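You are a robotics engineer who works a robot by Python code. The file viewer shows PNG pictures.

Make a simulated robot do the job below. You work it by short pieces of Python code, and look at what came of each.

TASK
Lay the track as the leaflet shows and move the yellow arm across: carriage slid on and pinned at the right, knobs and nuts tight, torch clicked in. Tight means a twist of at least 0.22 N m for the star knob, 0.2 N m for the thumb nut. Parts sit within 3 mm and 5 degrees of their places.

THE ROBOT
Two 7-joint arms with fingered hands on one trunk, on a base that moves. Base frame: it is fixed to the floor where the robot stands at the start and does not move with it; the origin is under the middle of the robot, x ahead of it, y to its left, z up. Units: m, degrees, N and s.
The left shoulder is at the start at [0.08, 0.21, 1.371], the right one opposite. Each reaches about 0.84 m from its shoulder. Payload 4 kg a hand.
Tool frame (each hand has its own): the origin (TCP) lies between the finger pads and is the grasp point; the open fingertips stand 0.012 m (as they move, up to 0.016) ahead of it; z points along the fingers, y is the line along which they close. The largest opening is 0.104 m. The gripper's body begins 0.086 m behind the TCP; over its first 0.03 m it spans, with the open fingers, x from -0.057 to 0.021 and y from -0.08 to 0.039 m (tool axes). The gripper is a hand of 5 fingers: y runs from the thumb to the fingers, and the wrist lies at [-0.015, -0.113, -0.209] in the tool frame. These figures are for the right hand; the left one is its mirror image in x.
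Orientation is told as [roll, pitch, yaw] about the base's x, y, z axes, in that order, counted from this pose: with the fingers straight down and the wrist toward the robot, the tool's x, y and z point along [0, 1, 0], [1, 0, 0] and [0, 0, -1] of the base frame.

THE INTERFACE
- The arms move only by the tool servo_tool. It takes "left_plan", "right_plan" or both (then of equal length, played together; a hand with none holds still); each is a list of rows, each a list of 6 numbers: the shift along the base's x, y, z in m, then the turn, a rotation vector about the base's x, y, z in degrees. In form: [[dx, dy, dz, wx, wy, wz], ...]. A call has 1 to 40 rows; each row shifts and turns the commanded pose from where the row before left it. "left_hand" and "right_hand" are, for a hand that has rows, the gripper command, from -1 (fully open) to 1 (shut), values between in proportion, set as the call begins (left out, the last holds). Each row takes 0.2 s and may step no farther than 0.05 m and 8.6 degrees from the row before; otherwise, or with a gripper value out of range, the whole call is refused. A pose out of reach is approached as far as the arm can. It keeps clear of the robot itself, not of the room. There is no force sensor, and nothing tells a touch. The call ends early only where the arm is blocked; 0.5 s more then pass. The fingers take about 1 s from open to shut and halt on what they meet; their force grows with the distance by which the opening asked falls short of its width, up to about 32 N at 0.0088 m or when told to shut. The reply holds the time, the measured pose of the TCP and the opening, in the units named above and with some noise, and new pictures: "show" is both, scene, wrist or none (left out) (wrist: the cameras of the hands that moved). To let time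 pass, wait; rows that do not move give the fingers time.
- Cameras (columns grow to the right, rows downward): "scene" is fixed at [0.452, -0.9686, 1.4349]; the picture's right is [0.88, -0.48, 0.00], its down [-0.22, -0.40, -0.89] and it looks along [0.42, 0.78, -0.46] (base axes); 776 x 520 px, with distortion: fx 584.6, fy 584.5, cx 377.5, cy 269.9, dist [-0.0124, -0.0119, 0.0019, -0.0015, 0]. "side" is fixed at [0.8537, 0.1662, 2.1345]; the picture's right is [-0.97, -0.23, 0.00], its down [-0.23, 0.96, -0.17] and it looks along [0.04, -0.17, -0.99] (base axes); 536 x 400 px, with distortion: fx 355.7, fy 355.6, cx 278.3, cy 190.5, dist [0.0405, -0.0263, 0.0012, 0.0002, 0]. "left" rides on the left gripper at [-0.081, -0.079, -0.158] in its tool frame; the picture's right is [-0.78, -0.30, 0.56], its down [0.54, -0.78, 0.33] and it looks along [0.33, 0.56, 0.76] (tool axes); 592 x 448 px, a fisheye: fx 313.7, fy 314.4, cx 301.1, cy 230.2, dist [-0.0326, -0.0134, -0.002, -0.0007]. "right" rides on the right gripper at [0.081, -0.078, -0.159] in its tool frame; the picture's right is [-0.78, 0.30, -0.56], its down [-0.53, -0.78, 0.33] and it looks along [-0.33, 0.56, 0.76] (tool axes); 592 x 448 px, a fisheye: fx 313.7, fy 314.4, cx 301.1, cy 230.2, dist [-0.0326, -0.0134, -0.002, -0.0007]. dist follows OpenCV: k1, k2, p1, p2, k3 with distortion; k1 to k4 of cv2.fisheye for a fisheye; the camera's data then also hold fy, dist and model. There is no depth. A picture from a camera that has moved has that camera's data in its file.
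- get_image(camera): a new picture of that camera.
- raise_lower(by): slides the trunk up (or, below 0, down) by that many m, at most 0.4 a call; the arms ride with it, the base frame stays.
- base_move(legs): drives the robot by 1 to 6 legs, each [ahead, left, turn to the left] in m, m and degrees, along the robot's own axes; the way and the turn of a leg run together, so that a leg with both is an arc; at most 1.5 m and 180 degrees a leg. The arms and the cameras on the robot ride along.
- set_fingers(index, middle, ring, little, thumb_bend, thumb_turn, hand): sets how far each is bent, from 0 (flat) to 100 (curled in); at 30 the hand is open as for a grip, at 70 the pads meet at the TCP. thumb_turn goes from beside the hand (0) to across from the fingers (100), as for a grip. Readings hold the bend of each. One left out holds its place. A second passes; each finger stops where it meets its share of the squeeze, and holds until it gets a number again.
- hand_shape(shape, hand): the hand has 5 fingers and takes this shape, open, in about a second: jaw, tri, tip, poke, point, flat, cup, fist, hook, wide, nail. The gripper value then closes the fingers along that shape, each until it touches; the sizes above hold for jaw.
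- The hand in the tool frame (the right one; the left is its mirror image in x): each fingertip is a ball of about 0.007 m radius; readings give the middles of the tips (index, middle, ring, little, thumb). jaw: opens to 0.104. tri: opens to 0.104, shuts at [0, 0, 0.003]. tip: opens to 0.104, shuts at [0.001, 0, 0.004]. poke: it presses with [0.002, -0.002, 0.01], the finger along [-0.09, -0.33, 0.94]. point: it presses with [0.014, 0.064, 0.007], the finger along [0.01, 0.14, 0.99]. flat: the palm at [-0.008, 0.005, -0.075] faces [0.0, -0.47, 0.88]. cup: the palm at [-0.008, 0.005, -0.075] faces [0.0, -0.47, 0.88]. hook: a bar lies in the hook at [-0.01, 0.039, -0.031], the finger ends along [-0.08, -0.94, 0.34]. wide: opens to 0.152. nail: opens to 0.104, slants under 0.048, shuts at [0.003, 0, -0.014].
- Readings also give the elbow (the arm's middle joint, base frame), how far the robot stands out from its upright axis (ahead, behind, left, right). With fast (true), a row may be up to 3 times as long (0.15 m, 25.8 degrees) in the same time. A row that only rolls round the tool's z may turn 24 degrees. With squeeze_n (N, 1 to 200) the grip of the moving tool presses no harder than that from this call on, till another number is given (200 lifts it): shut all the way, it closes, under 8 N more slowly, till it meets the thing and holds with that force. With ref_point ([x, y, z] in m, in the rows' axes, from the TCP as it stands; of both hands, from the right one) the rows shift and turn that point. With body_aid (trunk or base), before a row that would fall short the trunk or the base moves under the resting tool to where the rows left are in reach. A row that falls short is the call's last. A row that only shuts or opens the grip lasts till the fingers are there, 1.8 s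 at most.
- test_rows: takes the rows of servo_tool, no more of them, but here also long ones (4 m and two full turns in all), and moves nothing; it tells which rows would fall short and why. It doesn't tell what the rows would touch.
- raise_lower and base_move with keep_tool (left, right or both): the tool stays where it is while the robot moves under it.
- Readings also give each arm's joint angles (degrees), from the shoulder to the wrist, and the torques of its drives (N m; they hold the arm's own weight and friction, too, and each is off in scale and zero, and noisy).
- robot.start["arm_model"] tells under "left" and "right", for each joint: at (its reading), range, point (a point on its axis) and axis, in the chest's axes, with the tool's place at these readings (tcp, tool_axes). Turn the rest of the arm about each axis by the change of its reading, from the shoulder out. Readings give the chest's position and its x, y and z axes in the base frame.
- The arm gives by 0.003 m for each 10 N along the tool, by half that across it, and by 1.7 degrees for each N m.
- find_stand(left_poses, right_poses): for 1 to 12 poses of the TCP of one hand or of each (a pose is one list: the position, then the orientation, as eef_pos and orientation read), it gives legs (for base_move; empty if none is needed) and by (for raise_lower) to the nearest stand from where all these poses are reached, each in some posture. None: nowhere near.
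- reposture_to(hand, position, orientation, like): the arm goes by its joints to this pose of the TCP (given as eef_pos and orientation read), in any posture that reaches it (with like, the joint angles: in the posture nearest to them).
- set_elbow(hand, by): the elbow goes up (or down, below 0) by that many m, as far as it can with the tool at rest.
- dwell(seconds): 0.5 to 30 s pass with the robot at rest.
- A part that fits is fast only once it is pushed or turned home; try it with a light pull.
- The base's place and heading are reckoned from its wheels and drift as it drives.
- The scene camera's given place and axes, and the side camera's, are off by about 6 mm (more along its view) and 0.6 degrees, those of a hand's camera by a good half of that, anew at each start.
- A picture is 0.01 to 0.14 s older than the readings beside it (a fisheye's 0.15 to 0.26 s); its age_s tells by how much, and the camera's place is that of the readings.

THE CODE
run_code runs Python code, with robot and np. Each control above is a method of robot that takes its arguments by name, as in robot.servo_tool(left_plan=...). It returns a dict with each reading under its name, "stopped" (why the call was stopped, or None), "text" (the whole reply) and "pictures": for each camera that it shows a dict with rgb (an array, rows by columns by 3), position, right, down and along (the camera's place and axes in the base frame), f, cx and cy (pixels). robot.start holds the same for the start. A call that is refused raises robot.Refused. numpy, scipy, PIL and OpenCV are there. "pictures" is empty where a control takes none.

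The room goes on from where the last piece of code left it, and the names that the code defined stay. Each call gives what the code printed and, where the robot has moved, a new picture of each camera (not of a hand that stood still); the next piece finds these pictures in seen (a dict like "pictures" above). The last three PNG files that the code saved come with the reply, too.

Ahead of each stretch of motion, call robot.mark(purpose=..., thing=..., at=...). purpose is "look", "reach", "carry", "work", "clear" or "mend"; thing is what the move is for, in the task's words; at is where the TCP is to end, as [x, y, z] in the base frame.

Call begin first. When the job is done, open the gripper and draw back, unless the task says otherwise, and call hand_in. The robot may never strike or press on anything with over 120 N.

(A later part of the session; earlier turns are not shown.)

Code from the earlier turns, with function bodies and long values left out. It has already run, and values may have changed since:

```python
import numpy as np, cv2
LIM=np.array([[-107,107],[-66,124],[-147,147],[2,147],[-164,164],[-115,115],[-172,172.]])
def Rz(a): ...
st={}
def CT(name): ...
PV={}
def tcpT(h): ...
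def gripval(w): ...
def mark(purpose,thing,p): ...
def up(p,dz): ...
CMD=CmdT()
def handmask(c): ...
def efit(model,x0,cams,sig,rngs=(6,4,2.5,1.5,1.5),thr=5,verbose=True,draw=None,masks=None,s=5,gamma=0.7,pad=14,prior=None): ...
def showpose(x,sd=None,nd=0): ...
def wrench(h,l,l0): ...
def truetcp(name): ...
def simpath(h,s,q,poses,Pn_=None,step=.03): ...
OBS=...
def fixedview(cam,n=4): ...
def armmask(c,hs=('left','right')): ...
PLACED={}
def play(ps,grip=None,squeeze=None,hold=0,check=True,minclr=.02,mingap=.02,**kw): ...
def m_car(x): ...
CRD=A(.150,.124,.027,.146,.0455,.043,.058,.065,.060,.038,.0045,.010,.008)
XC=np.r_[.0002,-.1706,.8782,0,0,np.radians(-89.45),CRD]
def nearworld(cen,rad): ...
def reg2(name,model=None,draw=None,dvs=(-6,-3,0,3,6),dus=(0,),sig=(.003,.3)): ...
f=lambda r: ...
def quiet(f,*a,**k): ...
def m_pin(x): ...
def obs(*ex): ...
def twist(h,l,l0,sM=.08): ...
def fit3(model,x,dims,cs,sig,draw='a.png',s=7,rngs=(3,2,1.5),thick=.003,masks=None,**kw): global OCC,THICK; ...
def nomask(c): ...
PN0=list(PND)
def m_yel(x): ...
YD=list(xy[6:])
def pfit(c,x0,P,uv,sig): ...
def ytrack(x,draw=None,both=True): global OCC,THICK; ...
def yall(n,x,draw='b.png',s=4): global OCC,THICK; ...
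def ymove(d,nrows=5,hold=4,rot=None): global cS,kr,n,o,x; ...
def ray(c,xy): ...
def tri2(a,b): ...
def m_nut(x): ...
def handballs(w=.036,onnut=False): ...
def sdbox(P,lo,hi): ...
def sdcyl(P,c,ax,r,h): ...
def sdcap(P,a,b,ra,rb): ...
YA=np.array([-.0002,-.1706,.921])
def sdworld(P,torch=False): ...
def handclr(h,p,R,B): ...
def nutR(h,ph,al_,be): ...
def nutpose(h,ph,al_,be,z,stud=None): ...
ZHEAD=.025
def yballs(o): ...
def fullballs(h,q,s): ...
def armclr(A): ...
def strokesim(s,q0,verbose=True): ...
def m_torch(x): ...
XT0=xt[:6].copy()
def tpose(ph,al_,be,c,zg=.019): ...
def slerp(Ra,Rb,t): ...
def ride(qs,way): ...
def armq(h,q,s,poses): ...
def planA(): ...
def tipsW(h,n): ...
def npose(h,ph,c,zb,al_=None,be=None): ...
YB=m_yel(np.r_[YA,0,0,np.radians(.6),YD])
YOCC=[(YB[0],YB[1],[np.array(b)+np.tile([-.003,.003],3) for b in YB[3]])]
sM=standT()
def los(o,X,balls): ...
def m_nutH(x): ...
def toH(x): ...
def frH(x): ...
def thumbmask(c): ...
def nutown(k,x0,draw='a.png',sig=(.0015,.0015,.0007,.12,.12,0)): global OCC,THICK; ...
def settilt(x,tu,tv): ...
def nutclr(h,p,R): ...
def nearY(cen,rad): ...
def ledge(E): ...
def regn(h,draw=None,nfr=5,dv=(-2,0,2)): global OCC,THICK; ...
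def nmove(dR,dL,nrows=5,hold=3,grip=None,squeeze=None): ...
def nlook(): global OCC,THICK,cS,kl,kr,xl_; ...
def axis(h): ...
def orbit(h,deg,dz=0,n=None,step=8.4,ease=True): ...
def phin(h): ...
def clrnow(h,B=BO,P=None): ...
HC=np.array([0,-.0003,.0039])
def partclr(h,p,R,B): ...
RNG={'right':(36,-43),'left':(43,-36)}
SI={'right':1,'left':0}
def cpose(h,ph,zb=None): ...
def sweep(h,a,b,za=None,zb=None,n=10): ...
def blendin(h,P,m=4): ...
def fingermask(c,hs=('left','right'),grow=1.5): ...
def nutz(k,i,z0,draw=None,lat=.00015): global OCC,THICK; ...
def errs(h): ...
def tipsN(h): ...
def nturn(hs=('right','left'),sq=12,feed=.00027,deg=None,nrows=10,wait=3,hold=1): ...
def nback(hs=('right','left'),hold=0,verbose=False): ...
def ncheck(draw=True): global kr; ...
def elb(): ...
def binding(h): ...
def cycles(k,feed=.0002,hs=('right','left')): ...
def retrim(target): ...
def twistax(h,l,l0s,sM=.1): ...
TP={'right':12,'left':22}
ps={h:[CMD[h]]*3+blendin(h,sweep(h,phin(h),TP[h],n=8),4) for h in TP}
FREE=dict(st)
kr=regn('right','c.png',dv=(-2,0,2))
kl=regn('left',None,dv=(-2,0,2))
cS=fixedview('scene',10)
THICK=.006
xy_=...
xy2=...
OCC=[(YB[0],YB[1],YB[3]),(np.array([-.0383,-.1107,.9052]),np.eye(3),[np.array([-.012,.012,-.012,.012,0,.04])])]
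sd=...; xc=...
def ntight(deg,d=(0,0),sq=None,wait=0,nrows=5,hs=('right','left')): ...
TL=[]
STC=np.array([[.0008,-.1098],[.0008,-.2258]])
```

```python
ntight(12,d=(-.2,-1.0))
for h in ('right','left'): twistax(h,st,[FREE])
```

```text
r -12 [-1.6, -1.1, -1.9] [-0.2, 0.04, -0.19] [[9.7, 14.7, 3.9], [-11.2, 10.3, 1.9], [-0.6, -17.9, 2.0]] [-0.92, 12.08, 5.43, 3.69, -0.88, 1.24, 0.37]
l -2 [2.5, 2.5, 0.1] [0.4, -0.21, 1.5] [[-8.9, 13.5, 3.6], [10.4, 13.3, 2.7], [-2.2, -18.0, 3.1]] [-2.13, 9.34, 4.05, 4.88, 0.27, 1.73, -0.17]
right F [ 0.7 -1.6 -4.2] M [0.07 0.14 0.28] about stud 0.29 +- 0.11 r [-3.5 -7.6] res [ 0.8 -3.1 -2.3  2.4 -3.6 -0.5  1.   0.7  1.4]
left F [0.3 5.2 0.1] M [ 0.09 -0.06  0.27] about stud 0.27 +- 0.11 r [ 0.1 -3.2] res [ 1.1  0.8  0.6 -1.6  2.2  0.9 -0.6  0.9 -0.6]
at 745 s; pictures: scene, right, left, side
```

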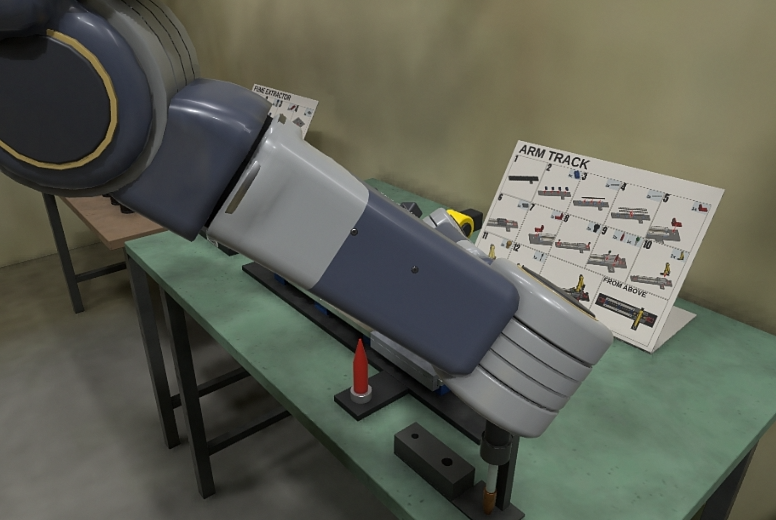

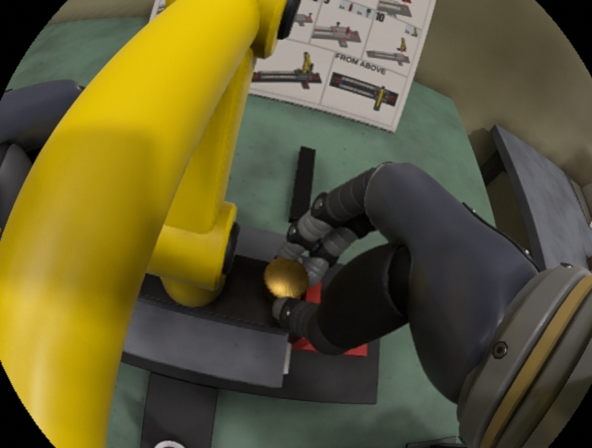

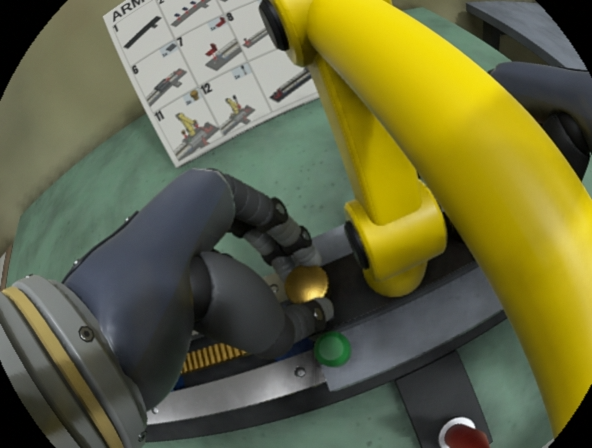

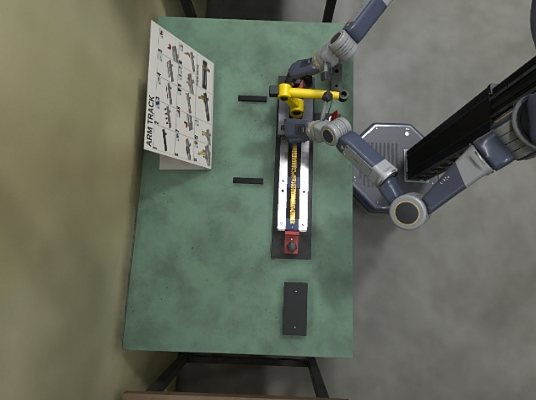

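```python
import inspect
mark('work','thumb nuts',tcpT('right')[0])
for h in ('right','left'): print(h[0],round(phin(h)),*errs(h),tipsN(h),st[h+'_joint torques'])
ntight(7,nrows=3)
for h in ('right','left'):
    twist(h,st,FREE if isinstance(FREE,dict) and h+'_joint torques' in FREE else FREE[h]);
```

```text
r -12 [-1.6, -1.1, -1.9] [-0.2, 0.04, -0.19] [[9.7, 14.7, 3.9], [-11.2, 10.3, 1.9], [-0.6, -17.9, 2.0]] [-0.92, 12.08, 5.43, 3.69, -0.88, 1.24, 0.37]
l -2 [2.5, 2.5, 0.1] [0.4, -0.21, 1.5] [[-8.9, 13.5, 3.6], [10.4, 13.3, 2.7], [-2.2, -18.0, 3.1]] [-2.13, 9.34, 4.05, 4.88, 0.27, 1.73, -0.17]
r -19 [-1.9, -1.0, -1.7] [-0.28, 0.1, 0.11] [[9.0, 15.1, 3.6], [-9.0, 9.9, 3.0], [-2.7, -17.4, 1.3]] [-1.76, 12.74, 5.27, 3.42, -0.88, 1.36, 0.43]
l -9 [2.9, 2.9, -0.2] [0.34, -0.45, 1.3] [[-8.9, 13.5, 3.6], [9.0, 14.1, 2.6], [-2.2, -18.0, 3.1]] [-3.17, 10.01, 4.61, 5.25, 0.38, 2.03, -0.23]
right F,M tool [-3.65  0.39  2.15  0.15  0.01 -0.23] sd [0.59 0.82 1.21 0.08 0.08 0.06] res [-0.1 -2.7 -3.4  2.4 -4.2 -0.9  1.3  1.9  0.1]
left F,M tool [ 5.93 -0.7  -1.13 -0.07  0.09 -0.37] sd [0.45 1.07 1.19 0.08 0.08 0.07] res [ 0.3  2.   0.4 -3.   4.4  1.2 -1.2 -0.9  1.1]
at 746 s; pictures: scene, right, left, side
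```

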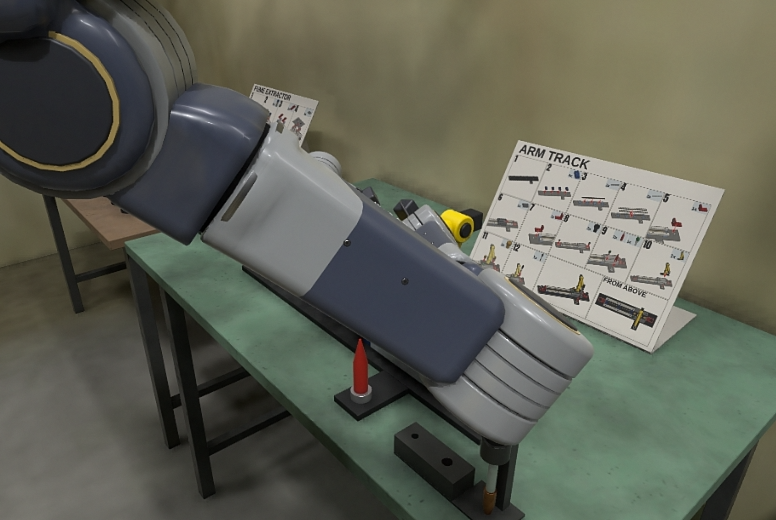

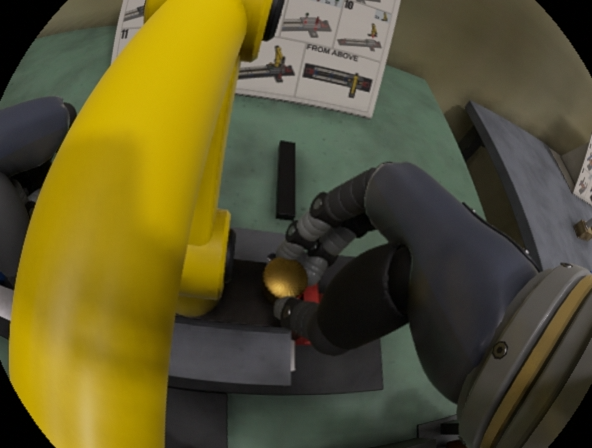

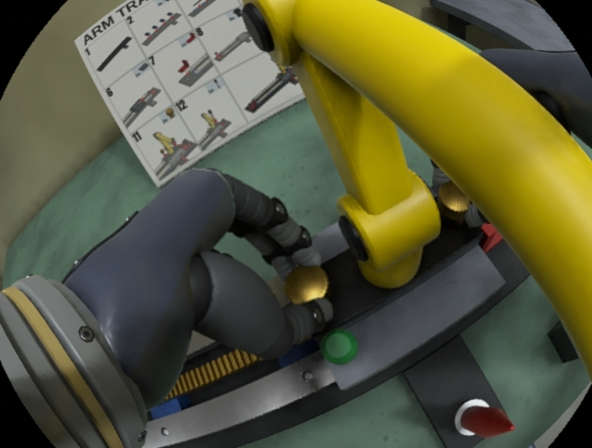

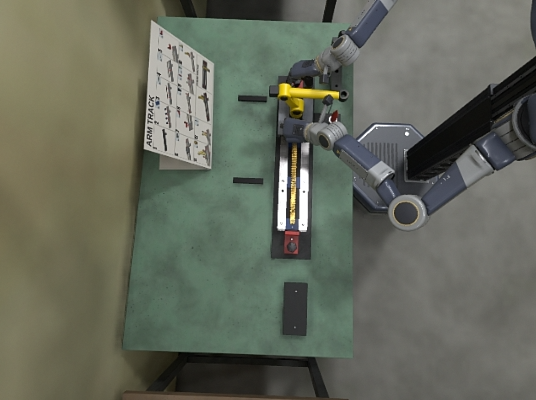

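```python
LOADED=dict(st);EL={h:errs(h) for h in ('right','left')}
mark('clear','thumb nuts',tcpT('right')[0])
r=quiet(play,{h:[CMD[h]]*3 for h in ('right','left')},grip={h:gripval(.038) for h in ('right','left')},squeeze=200,hold=2,check=False)
REL=dict(st)
for h in ('right','left'):
    print(h,EL[h],errs(h),tipsN(h));print(LOADED[h+'_joint torques'],st[h+'_joint torques'])
    twist(h,LOADED,st);twistax(h,LOADED,[st]);print([np.round(a,2) for a in wrench(h,LOADED,st)])
print(HC)
```

```text
right ([-1.9, -1.0, -1.7], [-0.28, 0.1, 0.11]) ([0.6, 0.4, 0.7], [-0.13, -0.06, -0.39]) [[8.2, 26.7, 4.2], [-9.4, 25.8, 4.3], [-0.2, -27.4, 2.6]]
[-1.76, 12.74, 5.27, 3.42, -0.88, 1.36, 0.43] [-0.25, 11.67, 4.12, 3.42, -0.8, 0.29, 0.0]
right F,M tool [-5.78 -4.21 -4.   -0.02  0.01 -0.28] sd [0.59 0.82 1.21 0.08 0.08 0.06] res [-0.5  1.6 -0.1 -0.4  0.8  0.1 -0.1 -0.3  0.1]
right F [-5.8 -5.1  2. ] M [-0.01 -0.03  0.28] about stud 0.26 +- 0.11 r [-4.  -7.6] res [-0.3  1.3  0.1 -0.4  0.7  0.1 -0.1 -0.1 -0.3]
[array([-7.51, -5.76,  1.94]), array([ 0.09, -0.45,  0.24]), array([-6.79, -5.26, -4.42]), array([-0.29,  0.23, -0.36])]
left ([2.9, 2.9, -0.2], [0.34, -0.45, 1.3]) ([0.7, 1.5, 0.4], [0.02, -0.51, 0.41]) [[-9.0, 25.9, 3.9], [9.4, 25.9, 3.3], [-0.1, -26.3, 2.7]]
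[-3.17, 10.01, 4.61, 5.25, 0.38, 2.03, -0.23] [0.35, 11.28, 5.0, 2.75, -0.23, 0.87, -0.12]
left F,M tool [ 5.67 -0.38 -2.77 -0.01  0.01 -0.37] sd [0.45 1.07 1.19 0.08 0.08 0.07] res [-0.2  1.2 -0.5 -0.6  0.8  0.3 -0.1 -0.2  0.2]
left F [0.  6.4 0.8] M [ 0.02 -0.01  0.4 ] about stud 0.41 +- 0.11 r [ 0.6 -2.8] res [ 0.   0.8 -0.4 -0.3  0.5  0.3 -0.1  0.2 -0.1]
[array([-0.63,  6.16,  1.22]), array([ 0.17, -0.15,  0.58]), array([ 5.27, -1.45, -3.15]), array([-0.32,  0.18, -0.51])]
[ 0.     -0.0003  0.0039]
at 748 s; pictures: scene, right, left, side
```

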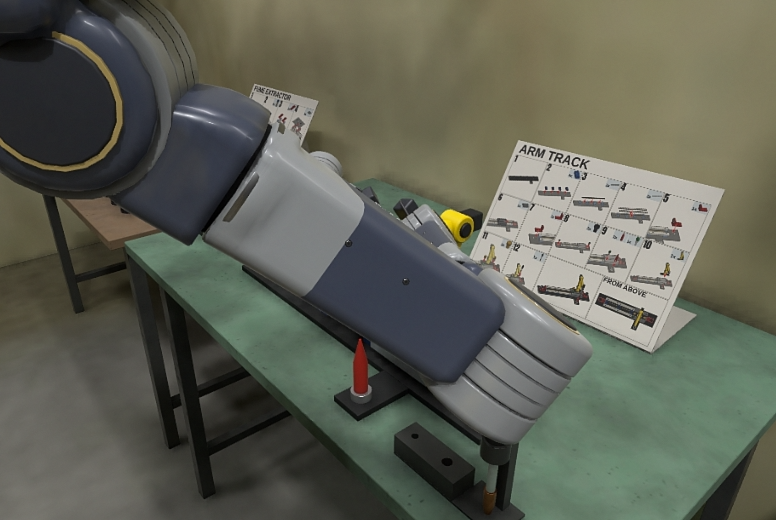

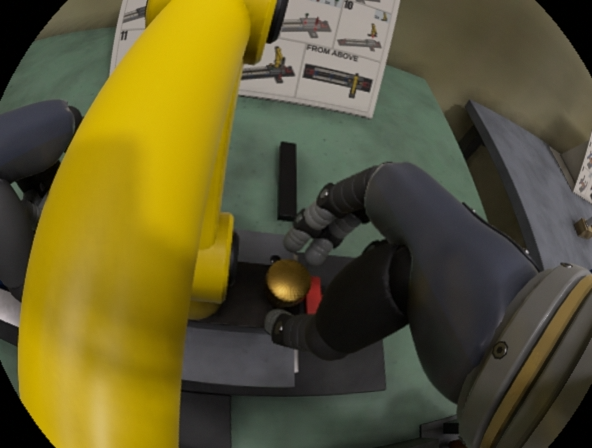

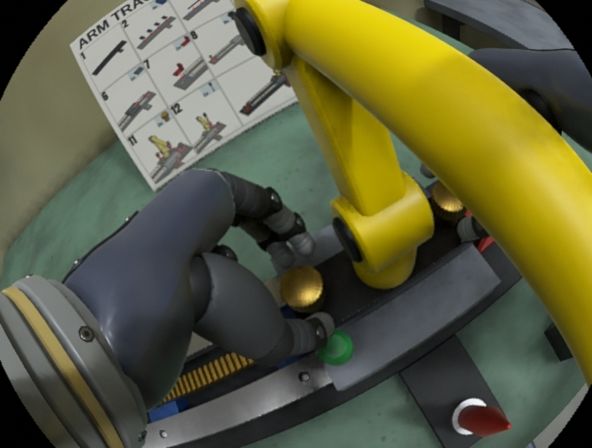

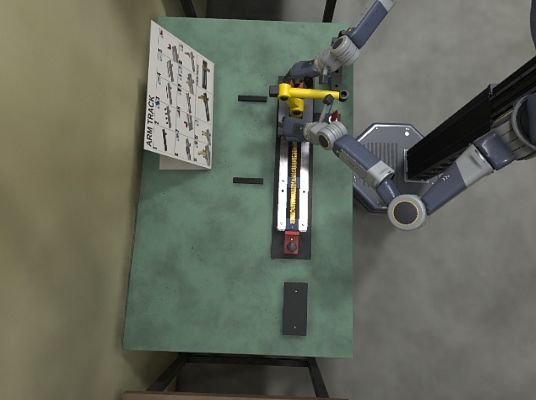

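```python
kr=regn('right',draw='a.png');kl=regn('left',draw='b.png')
for k in (kr,kl): print(k,PV[k].round(4),(truetcp(k)[0]*1000).round(1))
```

```text
n 99 of 146 mad 0.1 inl 0.99
R273 [  -0.  -229.9  959.9] cmd [ 3.1  2.3 -3.5] [ 0.23 -0.07  0.12] cam [ 0.6 -1.4  1. ] [ 0.14 -0.05 -0.17] read [ 0.4 -2.3  1.3] [ 0.1  -0.13 -0.27]
n 269 of 311 mad 0.12 inl 0.78
L274 [  -0.8 -112.6  961.8] cmd [-1.1  1.4 -5.9] [-0.13  1.13 -0.49] cam [ 1.2 -0.5 -1. ] [-0.03  0.72 -0.03] read [ 0.7  0.1 -0.5] [-0.11  0.62 -0.08]
R273 [-0.0006  0.0016 -0.0011 -0.0025  0.0009  0.0029] [  -0.  -229.9  959.9]
L274 [-0.0033  0.0004  0.      0.0005 -0.0125  0.0004] [  -0.8 -112.6  961.8]
at 748 s; pictures: a.png, b.png
```

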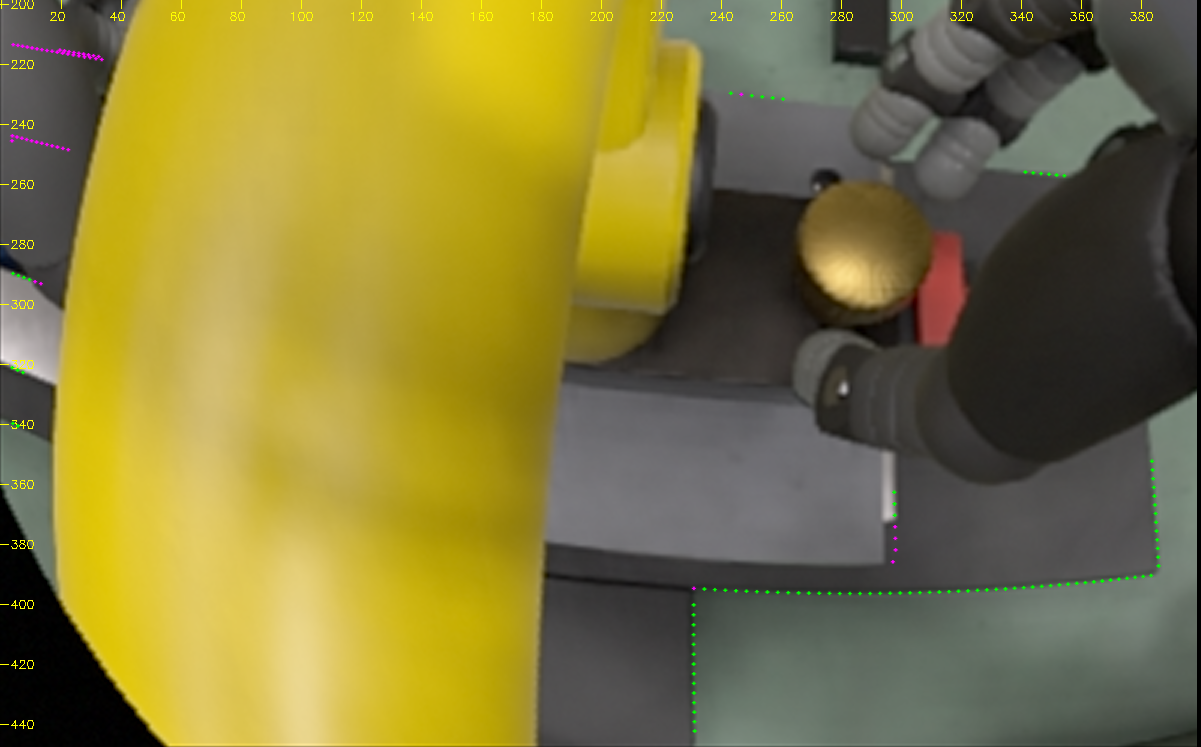

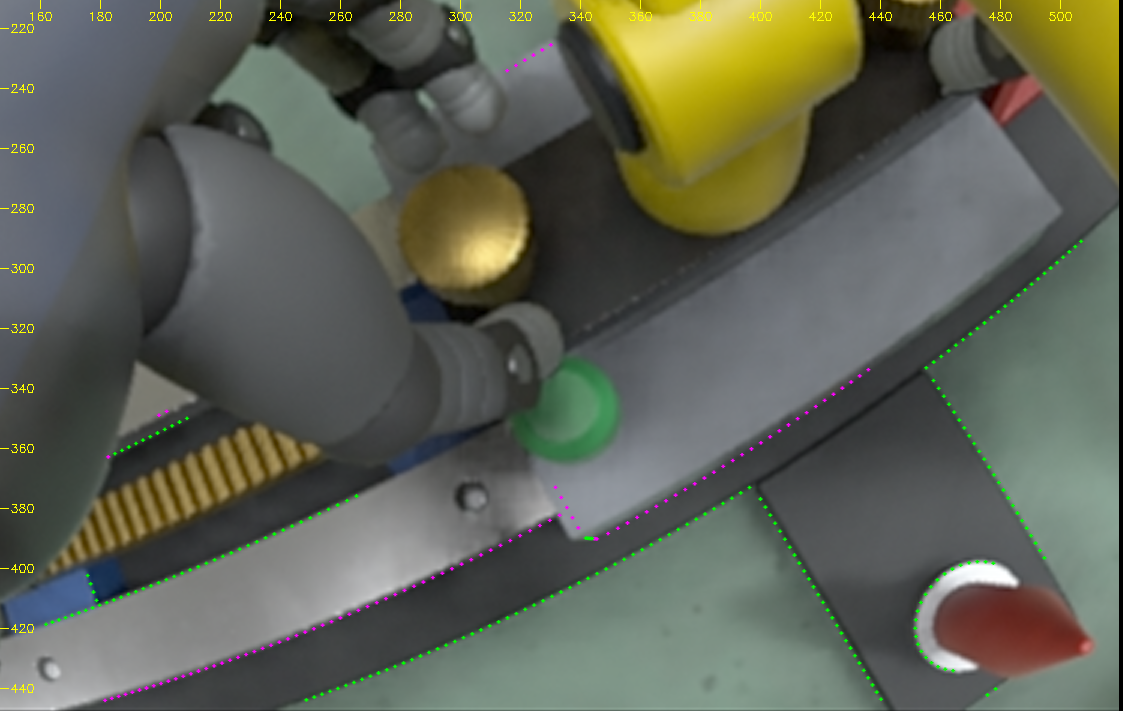

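```python
print(list(PLACED.keys()))
key=[k for k in PLACED if 'car' in k.lower()][0]
CARP=PLACED[key];PLACED[key]=([],[np.array(b)+np.tile([-.004,.004],3) for b in CARP[1]])
def rereg(k,draw=None,dv=(-2,0,2)):
    global OCC,THICK
    OCC=list(YOCC)+[(np.array([-.0383,-.1107,.9052]),np.eye(3),[np.array([-.012,.012,-.012,.012,0,.04])]),(np.array([-.1402,-.17,.8753]),np.eye(3),[np.array([-.011,.011,-.011,.011,0.001,.075])]),(np.array([0,-.305,.87]),np.eye(3),[np.array([-.019,.019,-.019,.019,0,.046])])]
    THICK=.008;reg2(k,nearworld((0,-.17),.3),draw=draw,dvs=dv,dus=dv,sig=(.002,.25))
rereg(kr);rereg(kl)
cs=[CT(kr),CT(kl)];mk=[fingermask(c,grow=2) for c in cs]
xy=fit3(m_yel,np.r_[0,-.169,.921,0,0,0],YD,cs,[.003,.003,.0005,.003,.003,.02],draw='a.png',s=3,rngs=(5,3,2,1.5),masks=mk)
for k,i,h in((kr,SI['right'],'right'),(kl,SI['left'],'left')): print(h,nutz(k,i,.931,lat=.002,draw='b.png' if h=='right' else 'c.png'),STC[i])
```

```text
['sl0.225', 'sl-0.225', 'sl-0.075', 'sl0.075', 'rk-0.15', 'rk0', 'rk0.15', 'rail0.038', 'rail-0.038', 'stopR', 'car', 'stopL']
n 107 of 162 mad 0.13 inl 0.96
R273 [   0.1 -229.9  960.1] cmd [ 3.   2.3 -3.6] [ 0.23 -0.1   0.13] cam [ 0.5 -1.4  0.9] [ 0.14 -0.08 -0.16] read [ 0.3 -2.3  1.1] [ 0.1  -0.16 -0.26]
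n 271 of 277 mad 0.12 inl 0.81
L274 [  -1.  -112.7  962.1] cmd [-0.9  1.5 -6.2] [-0.16  1.27 -0.48] cam [ 1.4 -0.4 -1.3] [-0.06  0.85 -0.02] read [ 1.   0.2 -0.8] [-0.14  0.76 -0.07]
n 170 of 236 mad 0.37 inl 0.64
pos [  -0.68 -168.9   921.73] rpy [ 0.03 -0.06 -0.43] dims [] sd [0.13 0.1  0.37] [0.15 0.17 0.12]
right (np.float64(931.8), np.float64(0.8), [-0.2, -0.4], 47) [ 0.0008 -0.2258]
left (np.float64(932.5), np.float64(0.8), [-1.1, -1.0], 56) [ 0.0008 -0.1098]
at 748 s; pictures: a.png, b.png, c.png
```

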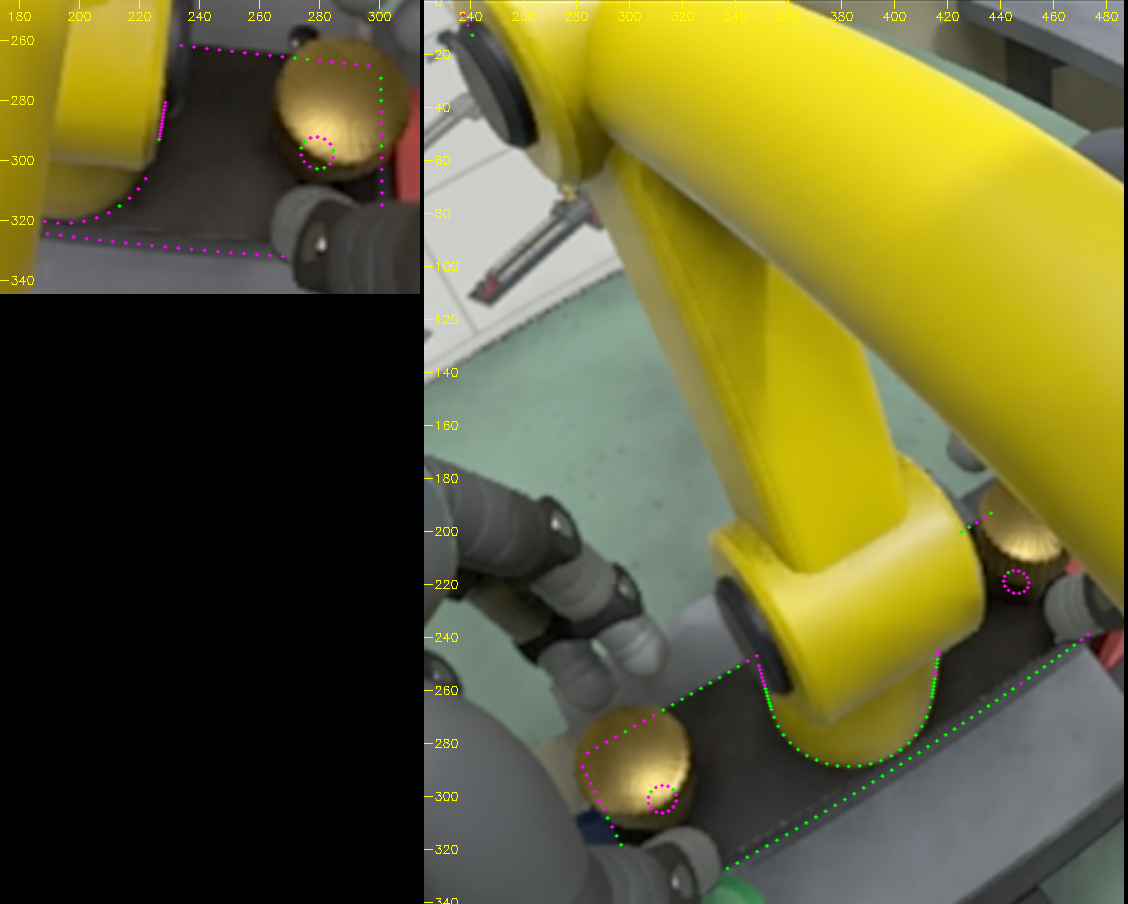

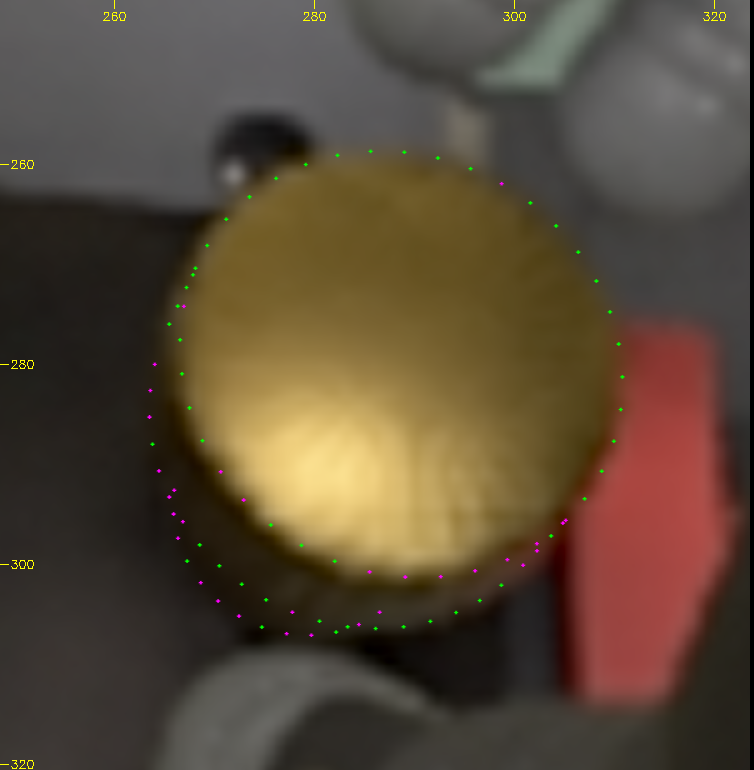

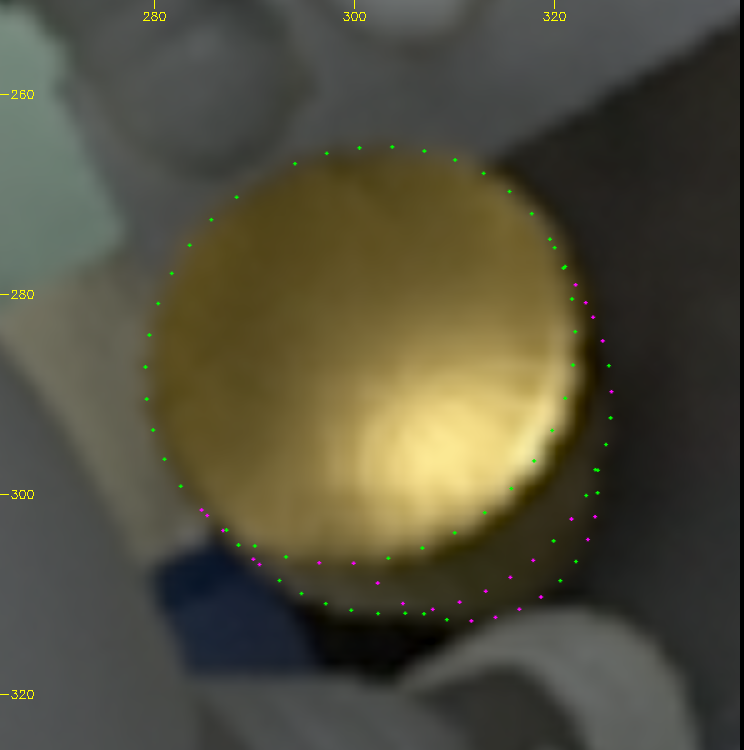

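```python
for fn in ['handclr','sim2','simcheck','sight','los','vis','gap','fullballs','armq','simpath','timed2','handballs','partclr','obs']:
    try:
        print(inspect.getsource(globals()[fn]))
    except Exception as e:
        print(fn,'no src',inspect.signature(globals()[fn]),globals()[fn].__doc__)
pt,Rt=truetcp(kr);print('nut head in tool',Rt.T@(np.r_[.0006,-.2262,.9318+ZHEAD]-pt)*1000,ZHEAD,RNG)
pt,Rt=truetcp(kl);print('nut head in tool',Rt.T@(np.r_[-.0003,-.1108,.9322+ZHEAD]-pt)*1000)
print(list(OBS.keys()) if isinstance(OBS,dict) else len(OBS))
for h in('right','left'): print(st[h+'_joint angles'],st[h+'_elbow'] if h+'_elbow' in st else '')
```

```text
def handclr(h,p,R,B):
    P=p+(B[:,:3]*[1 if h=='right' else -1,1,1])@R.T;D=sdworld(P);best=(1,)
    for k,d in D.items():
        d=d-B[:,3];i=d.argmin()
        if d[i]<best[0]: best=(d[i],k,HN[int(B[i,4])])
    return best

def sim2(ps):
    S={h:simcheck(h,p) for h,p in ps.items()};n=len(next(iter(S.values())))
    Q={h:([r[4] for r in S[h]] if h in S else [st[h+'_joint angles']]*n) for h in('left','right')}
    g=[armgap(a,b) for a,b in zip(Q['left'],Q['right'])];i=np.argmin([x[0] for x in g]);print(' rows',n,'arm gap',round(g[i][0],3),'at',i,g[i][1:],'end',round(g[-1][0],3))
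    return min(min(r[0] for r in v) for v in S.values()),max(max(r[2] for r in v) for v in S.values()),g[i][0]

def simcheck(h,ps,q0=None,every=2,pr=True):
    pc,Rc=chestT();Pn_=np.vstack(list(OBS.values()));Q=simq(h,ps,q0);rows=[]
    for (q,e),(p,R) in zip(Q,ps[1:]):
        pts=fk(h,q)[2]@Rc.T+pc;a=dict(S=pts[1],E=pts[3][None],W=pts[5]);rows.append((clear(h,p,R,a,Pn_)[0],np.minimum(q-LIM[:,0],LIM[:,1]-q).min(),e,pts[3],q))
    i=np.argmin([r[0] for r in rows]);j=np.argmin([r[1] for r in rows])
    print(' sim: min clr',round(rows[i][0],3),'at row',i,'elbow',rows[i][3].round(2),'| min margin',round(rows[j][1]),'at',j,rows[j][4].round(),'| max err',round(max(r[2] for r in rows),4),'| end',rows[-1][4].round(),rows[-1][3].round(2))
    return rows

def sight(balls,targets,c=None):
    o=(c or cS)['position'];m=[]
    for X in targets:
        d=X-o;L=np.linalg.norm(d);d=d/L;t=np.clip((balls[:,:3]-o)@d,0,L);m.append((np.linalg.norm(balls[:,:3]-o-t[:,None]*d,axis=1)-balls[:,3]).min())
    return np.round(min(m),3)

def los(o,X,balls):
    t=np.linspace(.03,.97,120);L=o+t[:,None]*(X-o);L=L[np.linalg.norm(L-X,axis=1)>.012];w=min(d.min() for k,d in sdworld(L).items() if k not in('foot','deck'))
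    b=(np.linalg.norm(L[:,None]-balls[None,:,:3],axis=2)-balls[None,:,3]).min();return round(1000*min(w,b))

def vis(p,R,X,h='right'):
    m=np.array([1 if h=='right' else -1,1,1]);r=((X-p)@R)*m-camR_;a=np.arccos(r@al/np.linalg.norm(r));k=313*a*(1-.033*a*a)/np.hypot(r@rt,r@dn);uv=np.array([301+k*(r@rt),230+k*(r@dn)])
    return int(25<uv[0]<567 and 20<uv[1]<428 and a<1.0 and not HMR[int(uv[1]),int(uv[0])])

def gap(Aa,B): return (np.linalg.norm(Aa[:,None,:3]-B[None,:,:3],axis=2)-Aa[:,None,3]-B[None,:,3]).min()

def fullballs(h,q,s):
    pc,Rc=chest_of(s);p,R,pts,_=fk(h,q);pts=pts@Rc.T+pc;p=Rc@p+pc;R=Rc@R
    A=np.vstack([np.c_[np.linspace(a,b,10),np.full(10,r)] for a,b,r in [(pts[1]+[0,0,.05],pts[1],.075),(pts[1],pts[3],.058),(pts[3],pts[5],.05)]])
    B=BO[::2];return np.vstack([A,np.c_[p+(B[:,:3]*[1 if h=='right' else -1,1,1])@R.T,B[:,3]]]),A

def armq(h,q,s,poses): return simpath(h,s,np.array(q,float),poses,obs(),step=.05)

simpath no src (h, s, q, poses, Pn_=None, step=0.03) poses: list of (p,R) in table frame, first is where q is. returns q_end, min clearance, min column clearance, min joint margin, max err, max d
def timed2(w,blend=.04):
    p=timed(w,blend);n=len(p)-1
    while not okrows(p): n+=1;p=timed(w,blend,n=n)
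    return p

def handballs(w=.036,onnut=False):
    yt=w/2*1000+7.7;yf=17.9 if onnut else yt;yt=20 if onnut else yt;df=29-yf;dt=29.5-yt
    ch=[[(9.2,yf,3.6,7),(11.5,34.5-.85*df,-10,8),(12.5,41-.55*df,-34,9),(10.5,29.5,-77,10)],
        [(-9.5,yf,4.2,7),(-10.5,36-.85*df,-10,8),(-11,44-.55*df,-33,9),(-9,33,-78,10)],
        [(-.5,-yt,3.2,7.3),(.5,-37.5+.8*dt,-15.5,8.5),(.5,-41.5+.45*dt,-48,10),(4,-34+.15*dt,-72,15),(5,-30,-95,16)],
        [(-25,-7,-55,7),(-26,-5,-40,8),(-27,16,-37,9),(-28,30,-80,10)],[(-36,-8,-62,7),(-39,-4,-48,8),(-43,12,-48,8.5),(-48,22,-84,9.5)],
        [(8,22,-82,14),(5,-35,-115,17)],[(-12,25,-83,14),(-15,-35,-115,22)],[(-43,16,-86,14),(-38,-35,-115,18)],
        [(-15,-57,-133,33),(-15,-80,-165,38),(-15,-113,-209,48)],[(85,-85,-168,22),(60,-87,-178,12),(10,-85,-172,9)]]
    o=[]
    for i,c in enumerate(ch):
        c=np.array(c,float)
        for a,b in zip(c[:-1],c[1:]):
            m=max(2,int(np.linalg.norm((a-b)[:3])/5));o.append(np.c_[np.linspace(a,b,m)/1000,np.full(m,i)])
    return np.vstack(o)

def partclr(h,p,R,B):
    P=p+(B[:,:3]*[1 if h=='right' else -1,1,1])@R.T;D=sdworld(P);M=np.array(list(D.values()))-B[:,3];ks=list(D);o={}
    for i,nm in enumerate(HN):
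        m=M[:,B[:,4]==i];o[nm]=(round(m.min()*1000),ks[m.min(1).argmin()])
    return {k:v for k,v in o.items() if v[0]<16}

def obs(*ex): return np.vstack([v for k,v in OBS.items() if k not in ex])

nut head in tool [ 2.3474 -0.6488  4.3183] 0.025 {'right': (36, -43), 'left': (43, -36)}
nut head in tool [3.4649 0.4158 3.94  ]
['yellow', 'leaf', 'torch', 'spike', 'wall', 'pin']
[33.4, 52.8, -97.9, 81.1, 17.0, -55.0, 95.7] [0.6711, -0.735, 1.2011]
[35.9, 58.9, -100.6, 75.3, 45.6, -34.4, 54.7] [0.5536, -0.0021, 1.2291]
at 748 s; pictures: none, as the robot has not moved
```

```python
print(LIM.T);print(sM)
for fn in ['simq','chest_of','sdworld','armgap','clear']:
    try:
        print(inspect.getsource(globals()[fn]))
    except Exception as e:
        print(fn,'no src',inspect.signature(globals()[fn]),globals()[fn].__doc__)
RINGT=np.array([-.1408,-.1685,1.0945])
qR=np.array(st['right_joint angles'])
p0,R0=CMD['right']
def trial(ph0,ph1,al_,be,q=qR,pr=True):
    g=tpose(ph0,al_,be,XT0[:3]);e=tpose(ph1,al_,be,RINGT)
    W=[(p0,R0),(p0+[0,-.03,.05],R0),(up(g[0],.07),g[1]),g]
    a=simpath('right',sM,q,W,obs('torch','yellow'),step=.02)
    b=simpath('right',sM,a[0],[g,(up(g[0],.14),g[1]),(up(e[0],.135),e[1])],obs('torch','yellow'),step=.02)
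    c=simpath('right',sM,b[0],[(up(e[0],.135),e[1]),e],obs('torch','yellow'),step=.02)
    if pr: print(ph0,ph1,al_,be,'|',*[(np.round(r[0]).astype(int).tolist(),round(r[1],3),round(r[2],3),round(r[3]),round(r[4],4)) for r in(a,b,c)])
    return a,b,c
for be in(0,20,35):
  for al_ in(-10,5):
    for ph0,ph1 in((0,30),(0,60),(-20,20),(20,45)): trial(ph0,ph1,al_,be)
```

```text
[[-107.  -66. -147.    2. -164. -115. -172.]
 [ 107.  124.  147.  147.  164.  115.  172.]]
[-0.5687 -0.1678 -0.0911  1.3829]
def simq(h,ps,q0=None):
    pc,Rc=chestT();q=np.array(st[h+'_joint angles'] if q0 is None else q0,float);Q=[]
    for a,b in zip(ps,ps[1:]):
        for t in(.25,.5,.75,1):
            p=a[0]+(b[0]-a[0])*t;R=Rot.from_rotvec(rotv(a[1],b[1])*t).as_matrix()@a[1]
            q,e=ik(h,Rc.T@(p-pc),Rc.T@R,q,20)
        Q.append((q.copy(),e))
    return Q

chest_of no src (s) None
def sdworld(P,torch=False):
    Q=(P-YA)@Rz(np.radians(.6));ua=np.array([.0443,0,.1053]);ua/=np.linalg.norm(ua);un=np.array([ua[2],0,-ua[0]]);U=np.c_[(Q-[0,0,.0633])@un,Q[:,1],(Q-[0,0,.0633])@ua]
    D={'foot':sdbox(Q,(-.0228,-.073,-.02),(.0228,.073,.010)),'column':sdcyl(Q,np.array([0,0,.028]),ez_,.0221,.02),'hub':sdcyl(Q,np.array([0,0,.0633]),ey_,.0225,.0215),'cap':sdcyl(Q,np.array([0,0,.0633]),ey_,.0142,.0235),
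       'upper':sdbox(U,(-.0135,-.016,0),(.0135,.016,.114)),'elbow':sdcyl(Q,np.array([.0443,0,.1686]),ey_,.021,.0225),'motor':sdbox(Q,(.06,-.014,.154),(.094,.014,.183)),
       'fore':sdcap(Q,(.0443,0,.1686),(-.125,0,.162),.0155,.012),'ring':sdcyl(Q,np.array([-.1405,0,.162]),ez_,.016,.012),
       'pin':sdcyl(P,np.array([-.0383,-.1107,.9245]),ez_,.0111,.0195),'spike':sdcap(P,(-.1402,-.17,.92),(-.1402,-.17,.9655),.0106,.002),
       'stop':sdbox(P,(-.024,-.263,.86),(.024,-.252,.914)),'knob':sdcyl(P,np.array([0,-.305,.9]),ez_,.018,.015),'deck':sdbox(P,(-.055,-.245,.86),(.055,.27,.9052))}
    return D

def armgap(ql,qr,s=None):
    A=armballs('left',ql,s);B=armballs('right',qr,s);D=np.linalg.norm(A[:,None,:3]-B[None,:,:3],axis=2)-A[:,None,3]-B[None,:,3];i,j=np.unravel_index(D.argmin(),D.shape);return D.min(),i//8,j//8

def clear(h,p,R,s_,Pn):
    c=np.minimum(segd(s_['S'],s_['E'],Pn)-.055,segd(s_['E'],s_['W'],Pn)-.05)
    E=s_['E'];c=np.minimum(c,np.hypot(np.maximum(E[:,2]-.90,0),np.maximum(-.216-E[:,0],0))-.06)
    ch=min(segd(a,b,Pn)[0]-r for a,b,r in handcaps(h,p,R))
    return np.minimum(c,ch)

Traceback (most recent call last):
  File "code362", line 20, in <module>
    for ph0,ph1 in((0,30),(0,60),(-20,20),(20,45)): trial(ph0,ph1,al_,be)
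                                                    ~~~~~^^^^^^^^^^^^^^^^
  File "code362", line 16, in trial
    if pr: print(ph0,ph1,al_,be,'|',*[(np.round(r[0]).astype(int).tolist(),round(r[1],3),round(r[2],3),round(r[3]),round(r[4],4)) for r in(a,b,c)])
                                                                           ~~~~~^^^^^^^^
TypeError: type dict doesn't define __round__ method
at 748 s; pictures: none, as the robot has not moved
```

```python
print(simpath.__doc__);a,b,c=trial(0,30,-10,20,pr=False);print(a)
def fr(r): return f(r)
print(f(a))
```

```text
poses: list of (p,R) in table frame, first is where q is. returns q_end, min clearance, min column clearance, min joint margin, max err, max d
(array([  93.3218,   71.1666, -129.1431,  107.3726,   25.8065,  -13.2298,   61.3706]), {'clr': 128, 'col': 347, 'mg': 13, 'j': 1, 'q4': 80, 'err': np.float64(0.0)})
Traceback (most recent call last):
  File "code363", line 3, in <module>
    print(f(a))
          ~^^^
  File "code233", line 4, in <lambda>
    f=lambda r:(r['clr'],r['col'],r['mg'],r['j'],float(r['err']))
                ~^^^^^^^
TypeError: tuple indices must be integers or slices, not str
at 748 s; pictures: none, as the robot has not moved
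```

```python
def trial(ph0,ph1,al_,be,q=qR,pr=True,s=None):
    s=sM if s is None else s
    g=tpose(ph0,al_,be,XT0[:3]);e=tpose(ph1,al_,be,RINGT)
    W=[(p0,R0),(p0+[0,-.03,.05],R0),(up(g[0],.07),g[1]),g]
    a=simpath('right',s,q,W,obs('torch','yellow'),step=.02)
    b=simpath('right',s,a[0],[g,(up(g[0],.14),g[1]),(up(e[0],.135),e[1])],obs('torch','yellow'),step=.02)
    c=simpath('right',s,b[0],[(up(e[0],.135),e[1]),e],obs('torch','yellow'),step=.02)
    if pr: print(ph0,ph1,al_,be,'|',*[(np.round(r[0]).astype(int).tolist(),f(r[1])[2:]) for r in(a,b,c)])
    return a,b,c
for be in(0,20,35):
  for al_ in(-10,5):
    for ph0,ph1 in((0,30),(0,60),(-25,20),(20,45)): trial(ph0,ph1,al_,be)
```

```text
0 30 -10 0 | ([87, 67, -129, 116, 1, -44, 74], (17, 3, 0.0)) ([34, 106, -85, 120, 63, -63, 69], (13, 4, 0.0)) ([31, 87, -108, 119, 30, -59, 80], (20, 2, 0.0))
0 60 -10 0 | ([87, 67, -129, 116, 1, -44, 74], (17, 3, 0.0)) ([43, 112, -92, 112, 101, -34, 12], (9, 2, 0.0)) ([38, 95, -112, 111, 63, -23, 31], (13, 2, 0.0))
-25 20 -10 0 | ([73, 62, -128, 117, -2, -75, 99], (18, 3, 0.0)) ([25, 87, -74, 120, 51, -90, 70], (13, 4, 0.0)) ([29, 72, -100, 119, 24, -77, 77], (25, 4, 0.0))
20 45 -10 0 | ([86, 76, -129, 110, 19, -20, 51], (17, 3, 0.0)) ([40, 124, -97, 118, 81, -31, 51], (0, 2, 0.0)) ([34, 96, -114, 116, 36, -36, 70], (2, 2, 0.0))
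0 30 5 0 | ([76, 72, -119, 112, 33, -51, 59], (28, 3, 0.0)) ([27, 105, -81, 107, 81, -74, 54], (19, 2, 0.0)) ([25, 90, -101, 109, 58, -62, 63], (20, 2, 0.0))
0 60 5 0 | ([76, 72, -119, 112, 33, -51, 59], (28, 3, 0.0)) ([31, 101, -80, 102, 96, -66, 13], (23, 2, 0.0)) ([31, 87, -98, 104, 76, -52, 17], (25, 2, 0.0))
-25 20 5 0 | ([71, 65, -116, 112, 24, -73, 84], (27, 4, 0.0)) ([22, 94, -73, 107, 70, -91, 63], (22, 6, 0.0)) ([24, 79, -93, 109, 49, -78, 69], (25, 6, 0.0))
20 45 5 0 | ([75, 80, -122, 108, 50, -35, 34], (25, 3, 0.0)) ([31, 114, -89, 105, 96, -57, 34], (9, 2, 0.0)) ([26, 100, -109, 107, 70, -44, 47], (11, 2, 0.0))
0 30 -10 20 | ([93, 71, -129, 107, 26, -13, 61], (13, 1, 0.0)) ([45, 124, -102, 118, 84, -18, 65], (0, 2, 0.1)) ([42, 90, -114, 115, 37, -27, 81], (3, 2, 0.1))
0 60 -10 20 | ([93, 71, -129, 107, 26, -13, 61], (13, 1, 0.0)) ([39, 124, -113, 100, -3, 32, 133], (0, 2, 0.1)) ([34, 103, -124, 97, -11, 20, 122], (3, 2, 0.0))
-25 20 -10 20 | ([99, 57, -132, 116, -7, -43, 94], (7, 1, 0.0)) ([43, 95, -83, 122, 62, -55, 75], (8, 1, 0.0)) ([45, 75, -106, 119, 30, -47, 80], (24, 4, 0.0))
20 45 -10 20 | ([69, 93, -147, 97, 56, 19, 46], (0, 3, 0.1)) ([44, 124, -107, 110, -30, 18, 169], (0, 2, 0.1)) ([34, 106, -126, 107, -39, 1, 162], (2, 2, 0.0))
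0 30 5 20 | ([84, 75, -121, 104, 62, -29, 39], (21, 1, 0.0)) ([39, 106, -86, 106, 98, -53, 48], (18, 2, 0.0)) ([36, 92, -106, 106, 75, -39, 55], (20, 2, 0.0))
0 60 5 20 | ([84, 75, -121, 104, 62, -29, 39], (21, 1, 0.0)) ([34, 97, -83, 91, 116, -65, 3], (20, 1, 0.0)) ([34, 83, -97, 91, 105, -52, -3], (28, 2, 0.0))
-25 20 5 20 | ([91, 62, -119, 113, 27, -48, 79], (16, 1, 0.0)) ([37, 94, -77, 110, 81, -68, 64], (16, 1, 0.0)) ([38, 79, -97, 110, 58, -55, 67], (31, 2, 0.0))
20 45 5 20 | ([80, 75, -116, 95, 97, -35, -7], (25, 1, 0.0)) ([38, 106, -88, 99, 114, -53, 21], (18, 2, 0.0)) ([35, 93, -106, 99, 98, -37, 22], (20, 2, 0.0))
0 30 -10 35 | ([85, 80, -139, 97, 43, 14, 63], (8, 3, 0.0)) ([46, 124, -113, 114, 18, 9, 136], (0, 2, 0.1)) ([43, 94, -123, 108, 5, -2, 122], (4, 2, 0.0))
0 60 -10 35 | ([85, 80, -139, 97, 43, 14, 63], (8, 3, 0.0)) ([30, 124, -129, 90, 23, 48, 117], (0, 2, 0.1)) ([27, 103, -135, 85, 19, 39, 104], (3, 2, 0.0))
-25 20 -10 35 | ([107, 60, -135, 110, -14, -18, 106], (0, 1, 0.1)) ([47, 123, -109, 120, 43, -7, 116], (1, 2, 0.0)) ([48, 86, -118, 114, 19, -18, 106], (7, 2, 0.0))
20 45 -10 35 | ([68, 88, -147, 84, 30, 36, 78], (0, 3, 0.1)) ([40, 124, -120, 102, 21, 29, 125], (0, 2, 0.0)) ([37, 99, -127, 97, 15, 19, 110], (3, 2, 0.0))
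0 30 5 35 | ([90, 69, -119, 96, 102, -27, 2], (16, 1, 0.1)) ([45, 102, -91, 104, 114, -42, 36], (15, 1, 0.0)) ([42, 89, -110, 102, 99, -27, 34], (23, 2, 0.0))
0 60 5 35 | ([90, 69, -119, 96, 102, -27, 2], (16, 1, 0.1)) ([34, 93, -85, 83, 129, -68, -3], (15, 1, 0.0)) ([34, 78, -96, 81, 120, -58, -13], (33, 2, 0.0))
-25 20 5 35 | ([100, 63, -124, 109, 36, -26, 73], (7, 1, 0.0)) ([46, 97, -85, 111, 94, -47, 59], (7, 1, 0.0)) ([45, 82, -105, 108, 71, -33, 62], (29, 2, 0.0))
20 45 5 35 | ([83, 65, -108, 84, 112, -50, -23], (22, 1, 0.1)) ([41, 96, -87, 94, 123, -55, 14], (22, 1, 0.0)) ([40, 81, -101, 92, 113, -44, 6], (30, 2, 0.0))
at 748 s; pictures: none, as the robot has not moved
```

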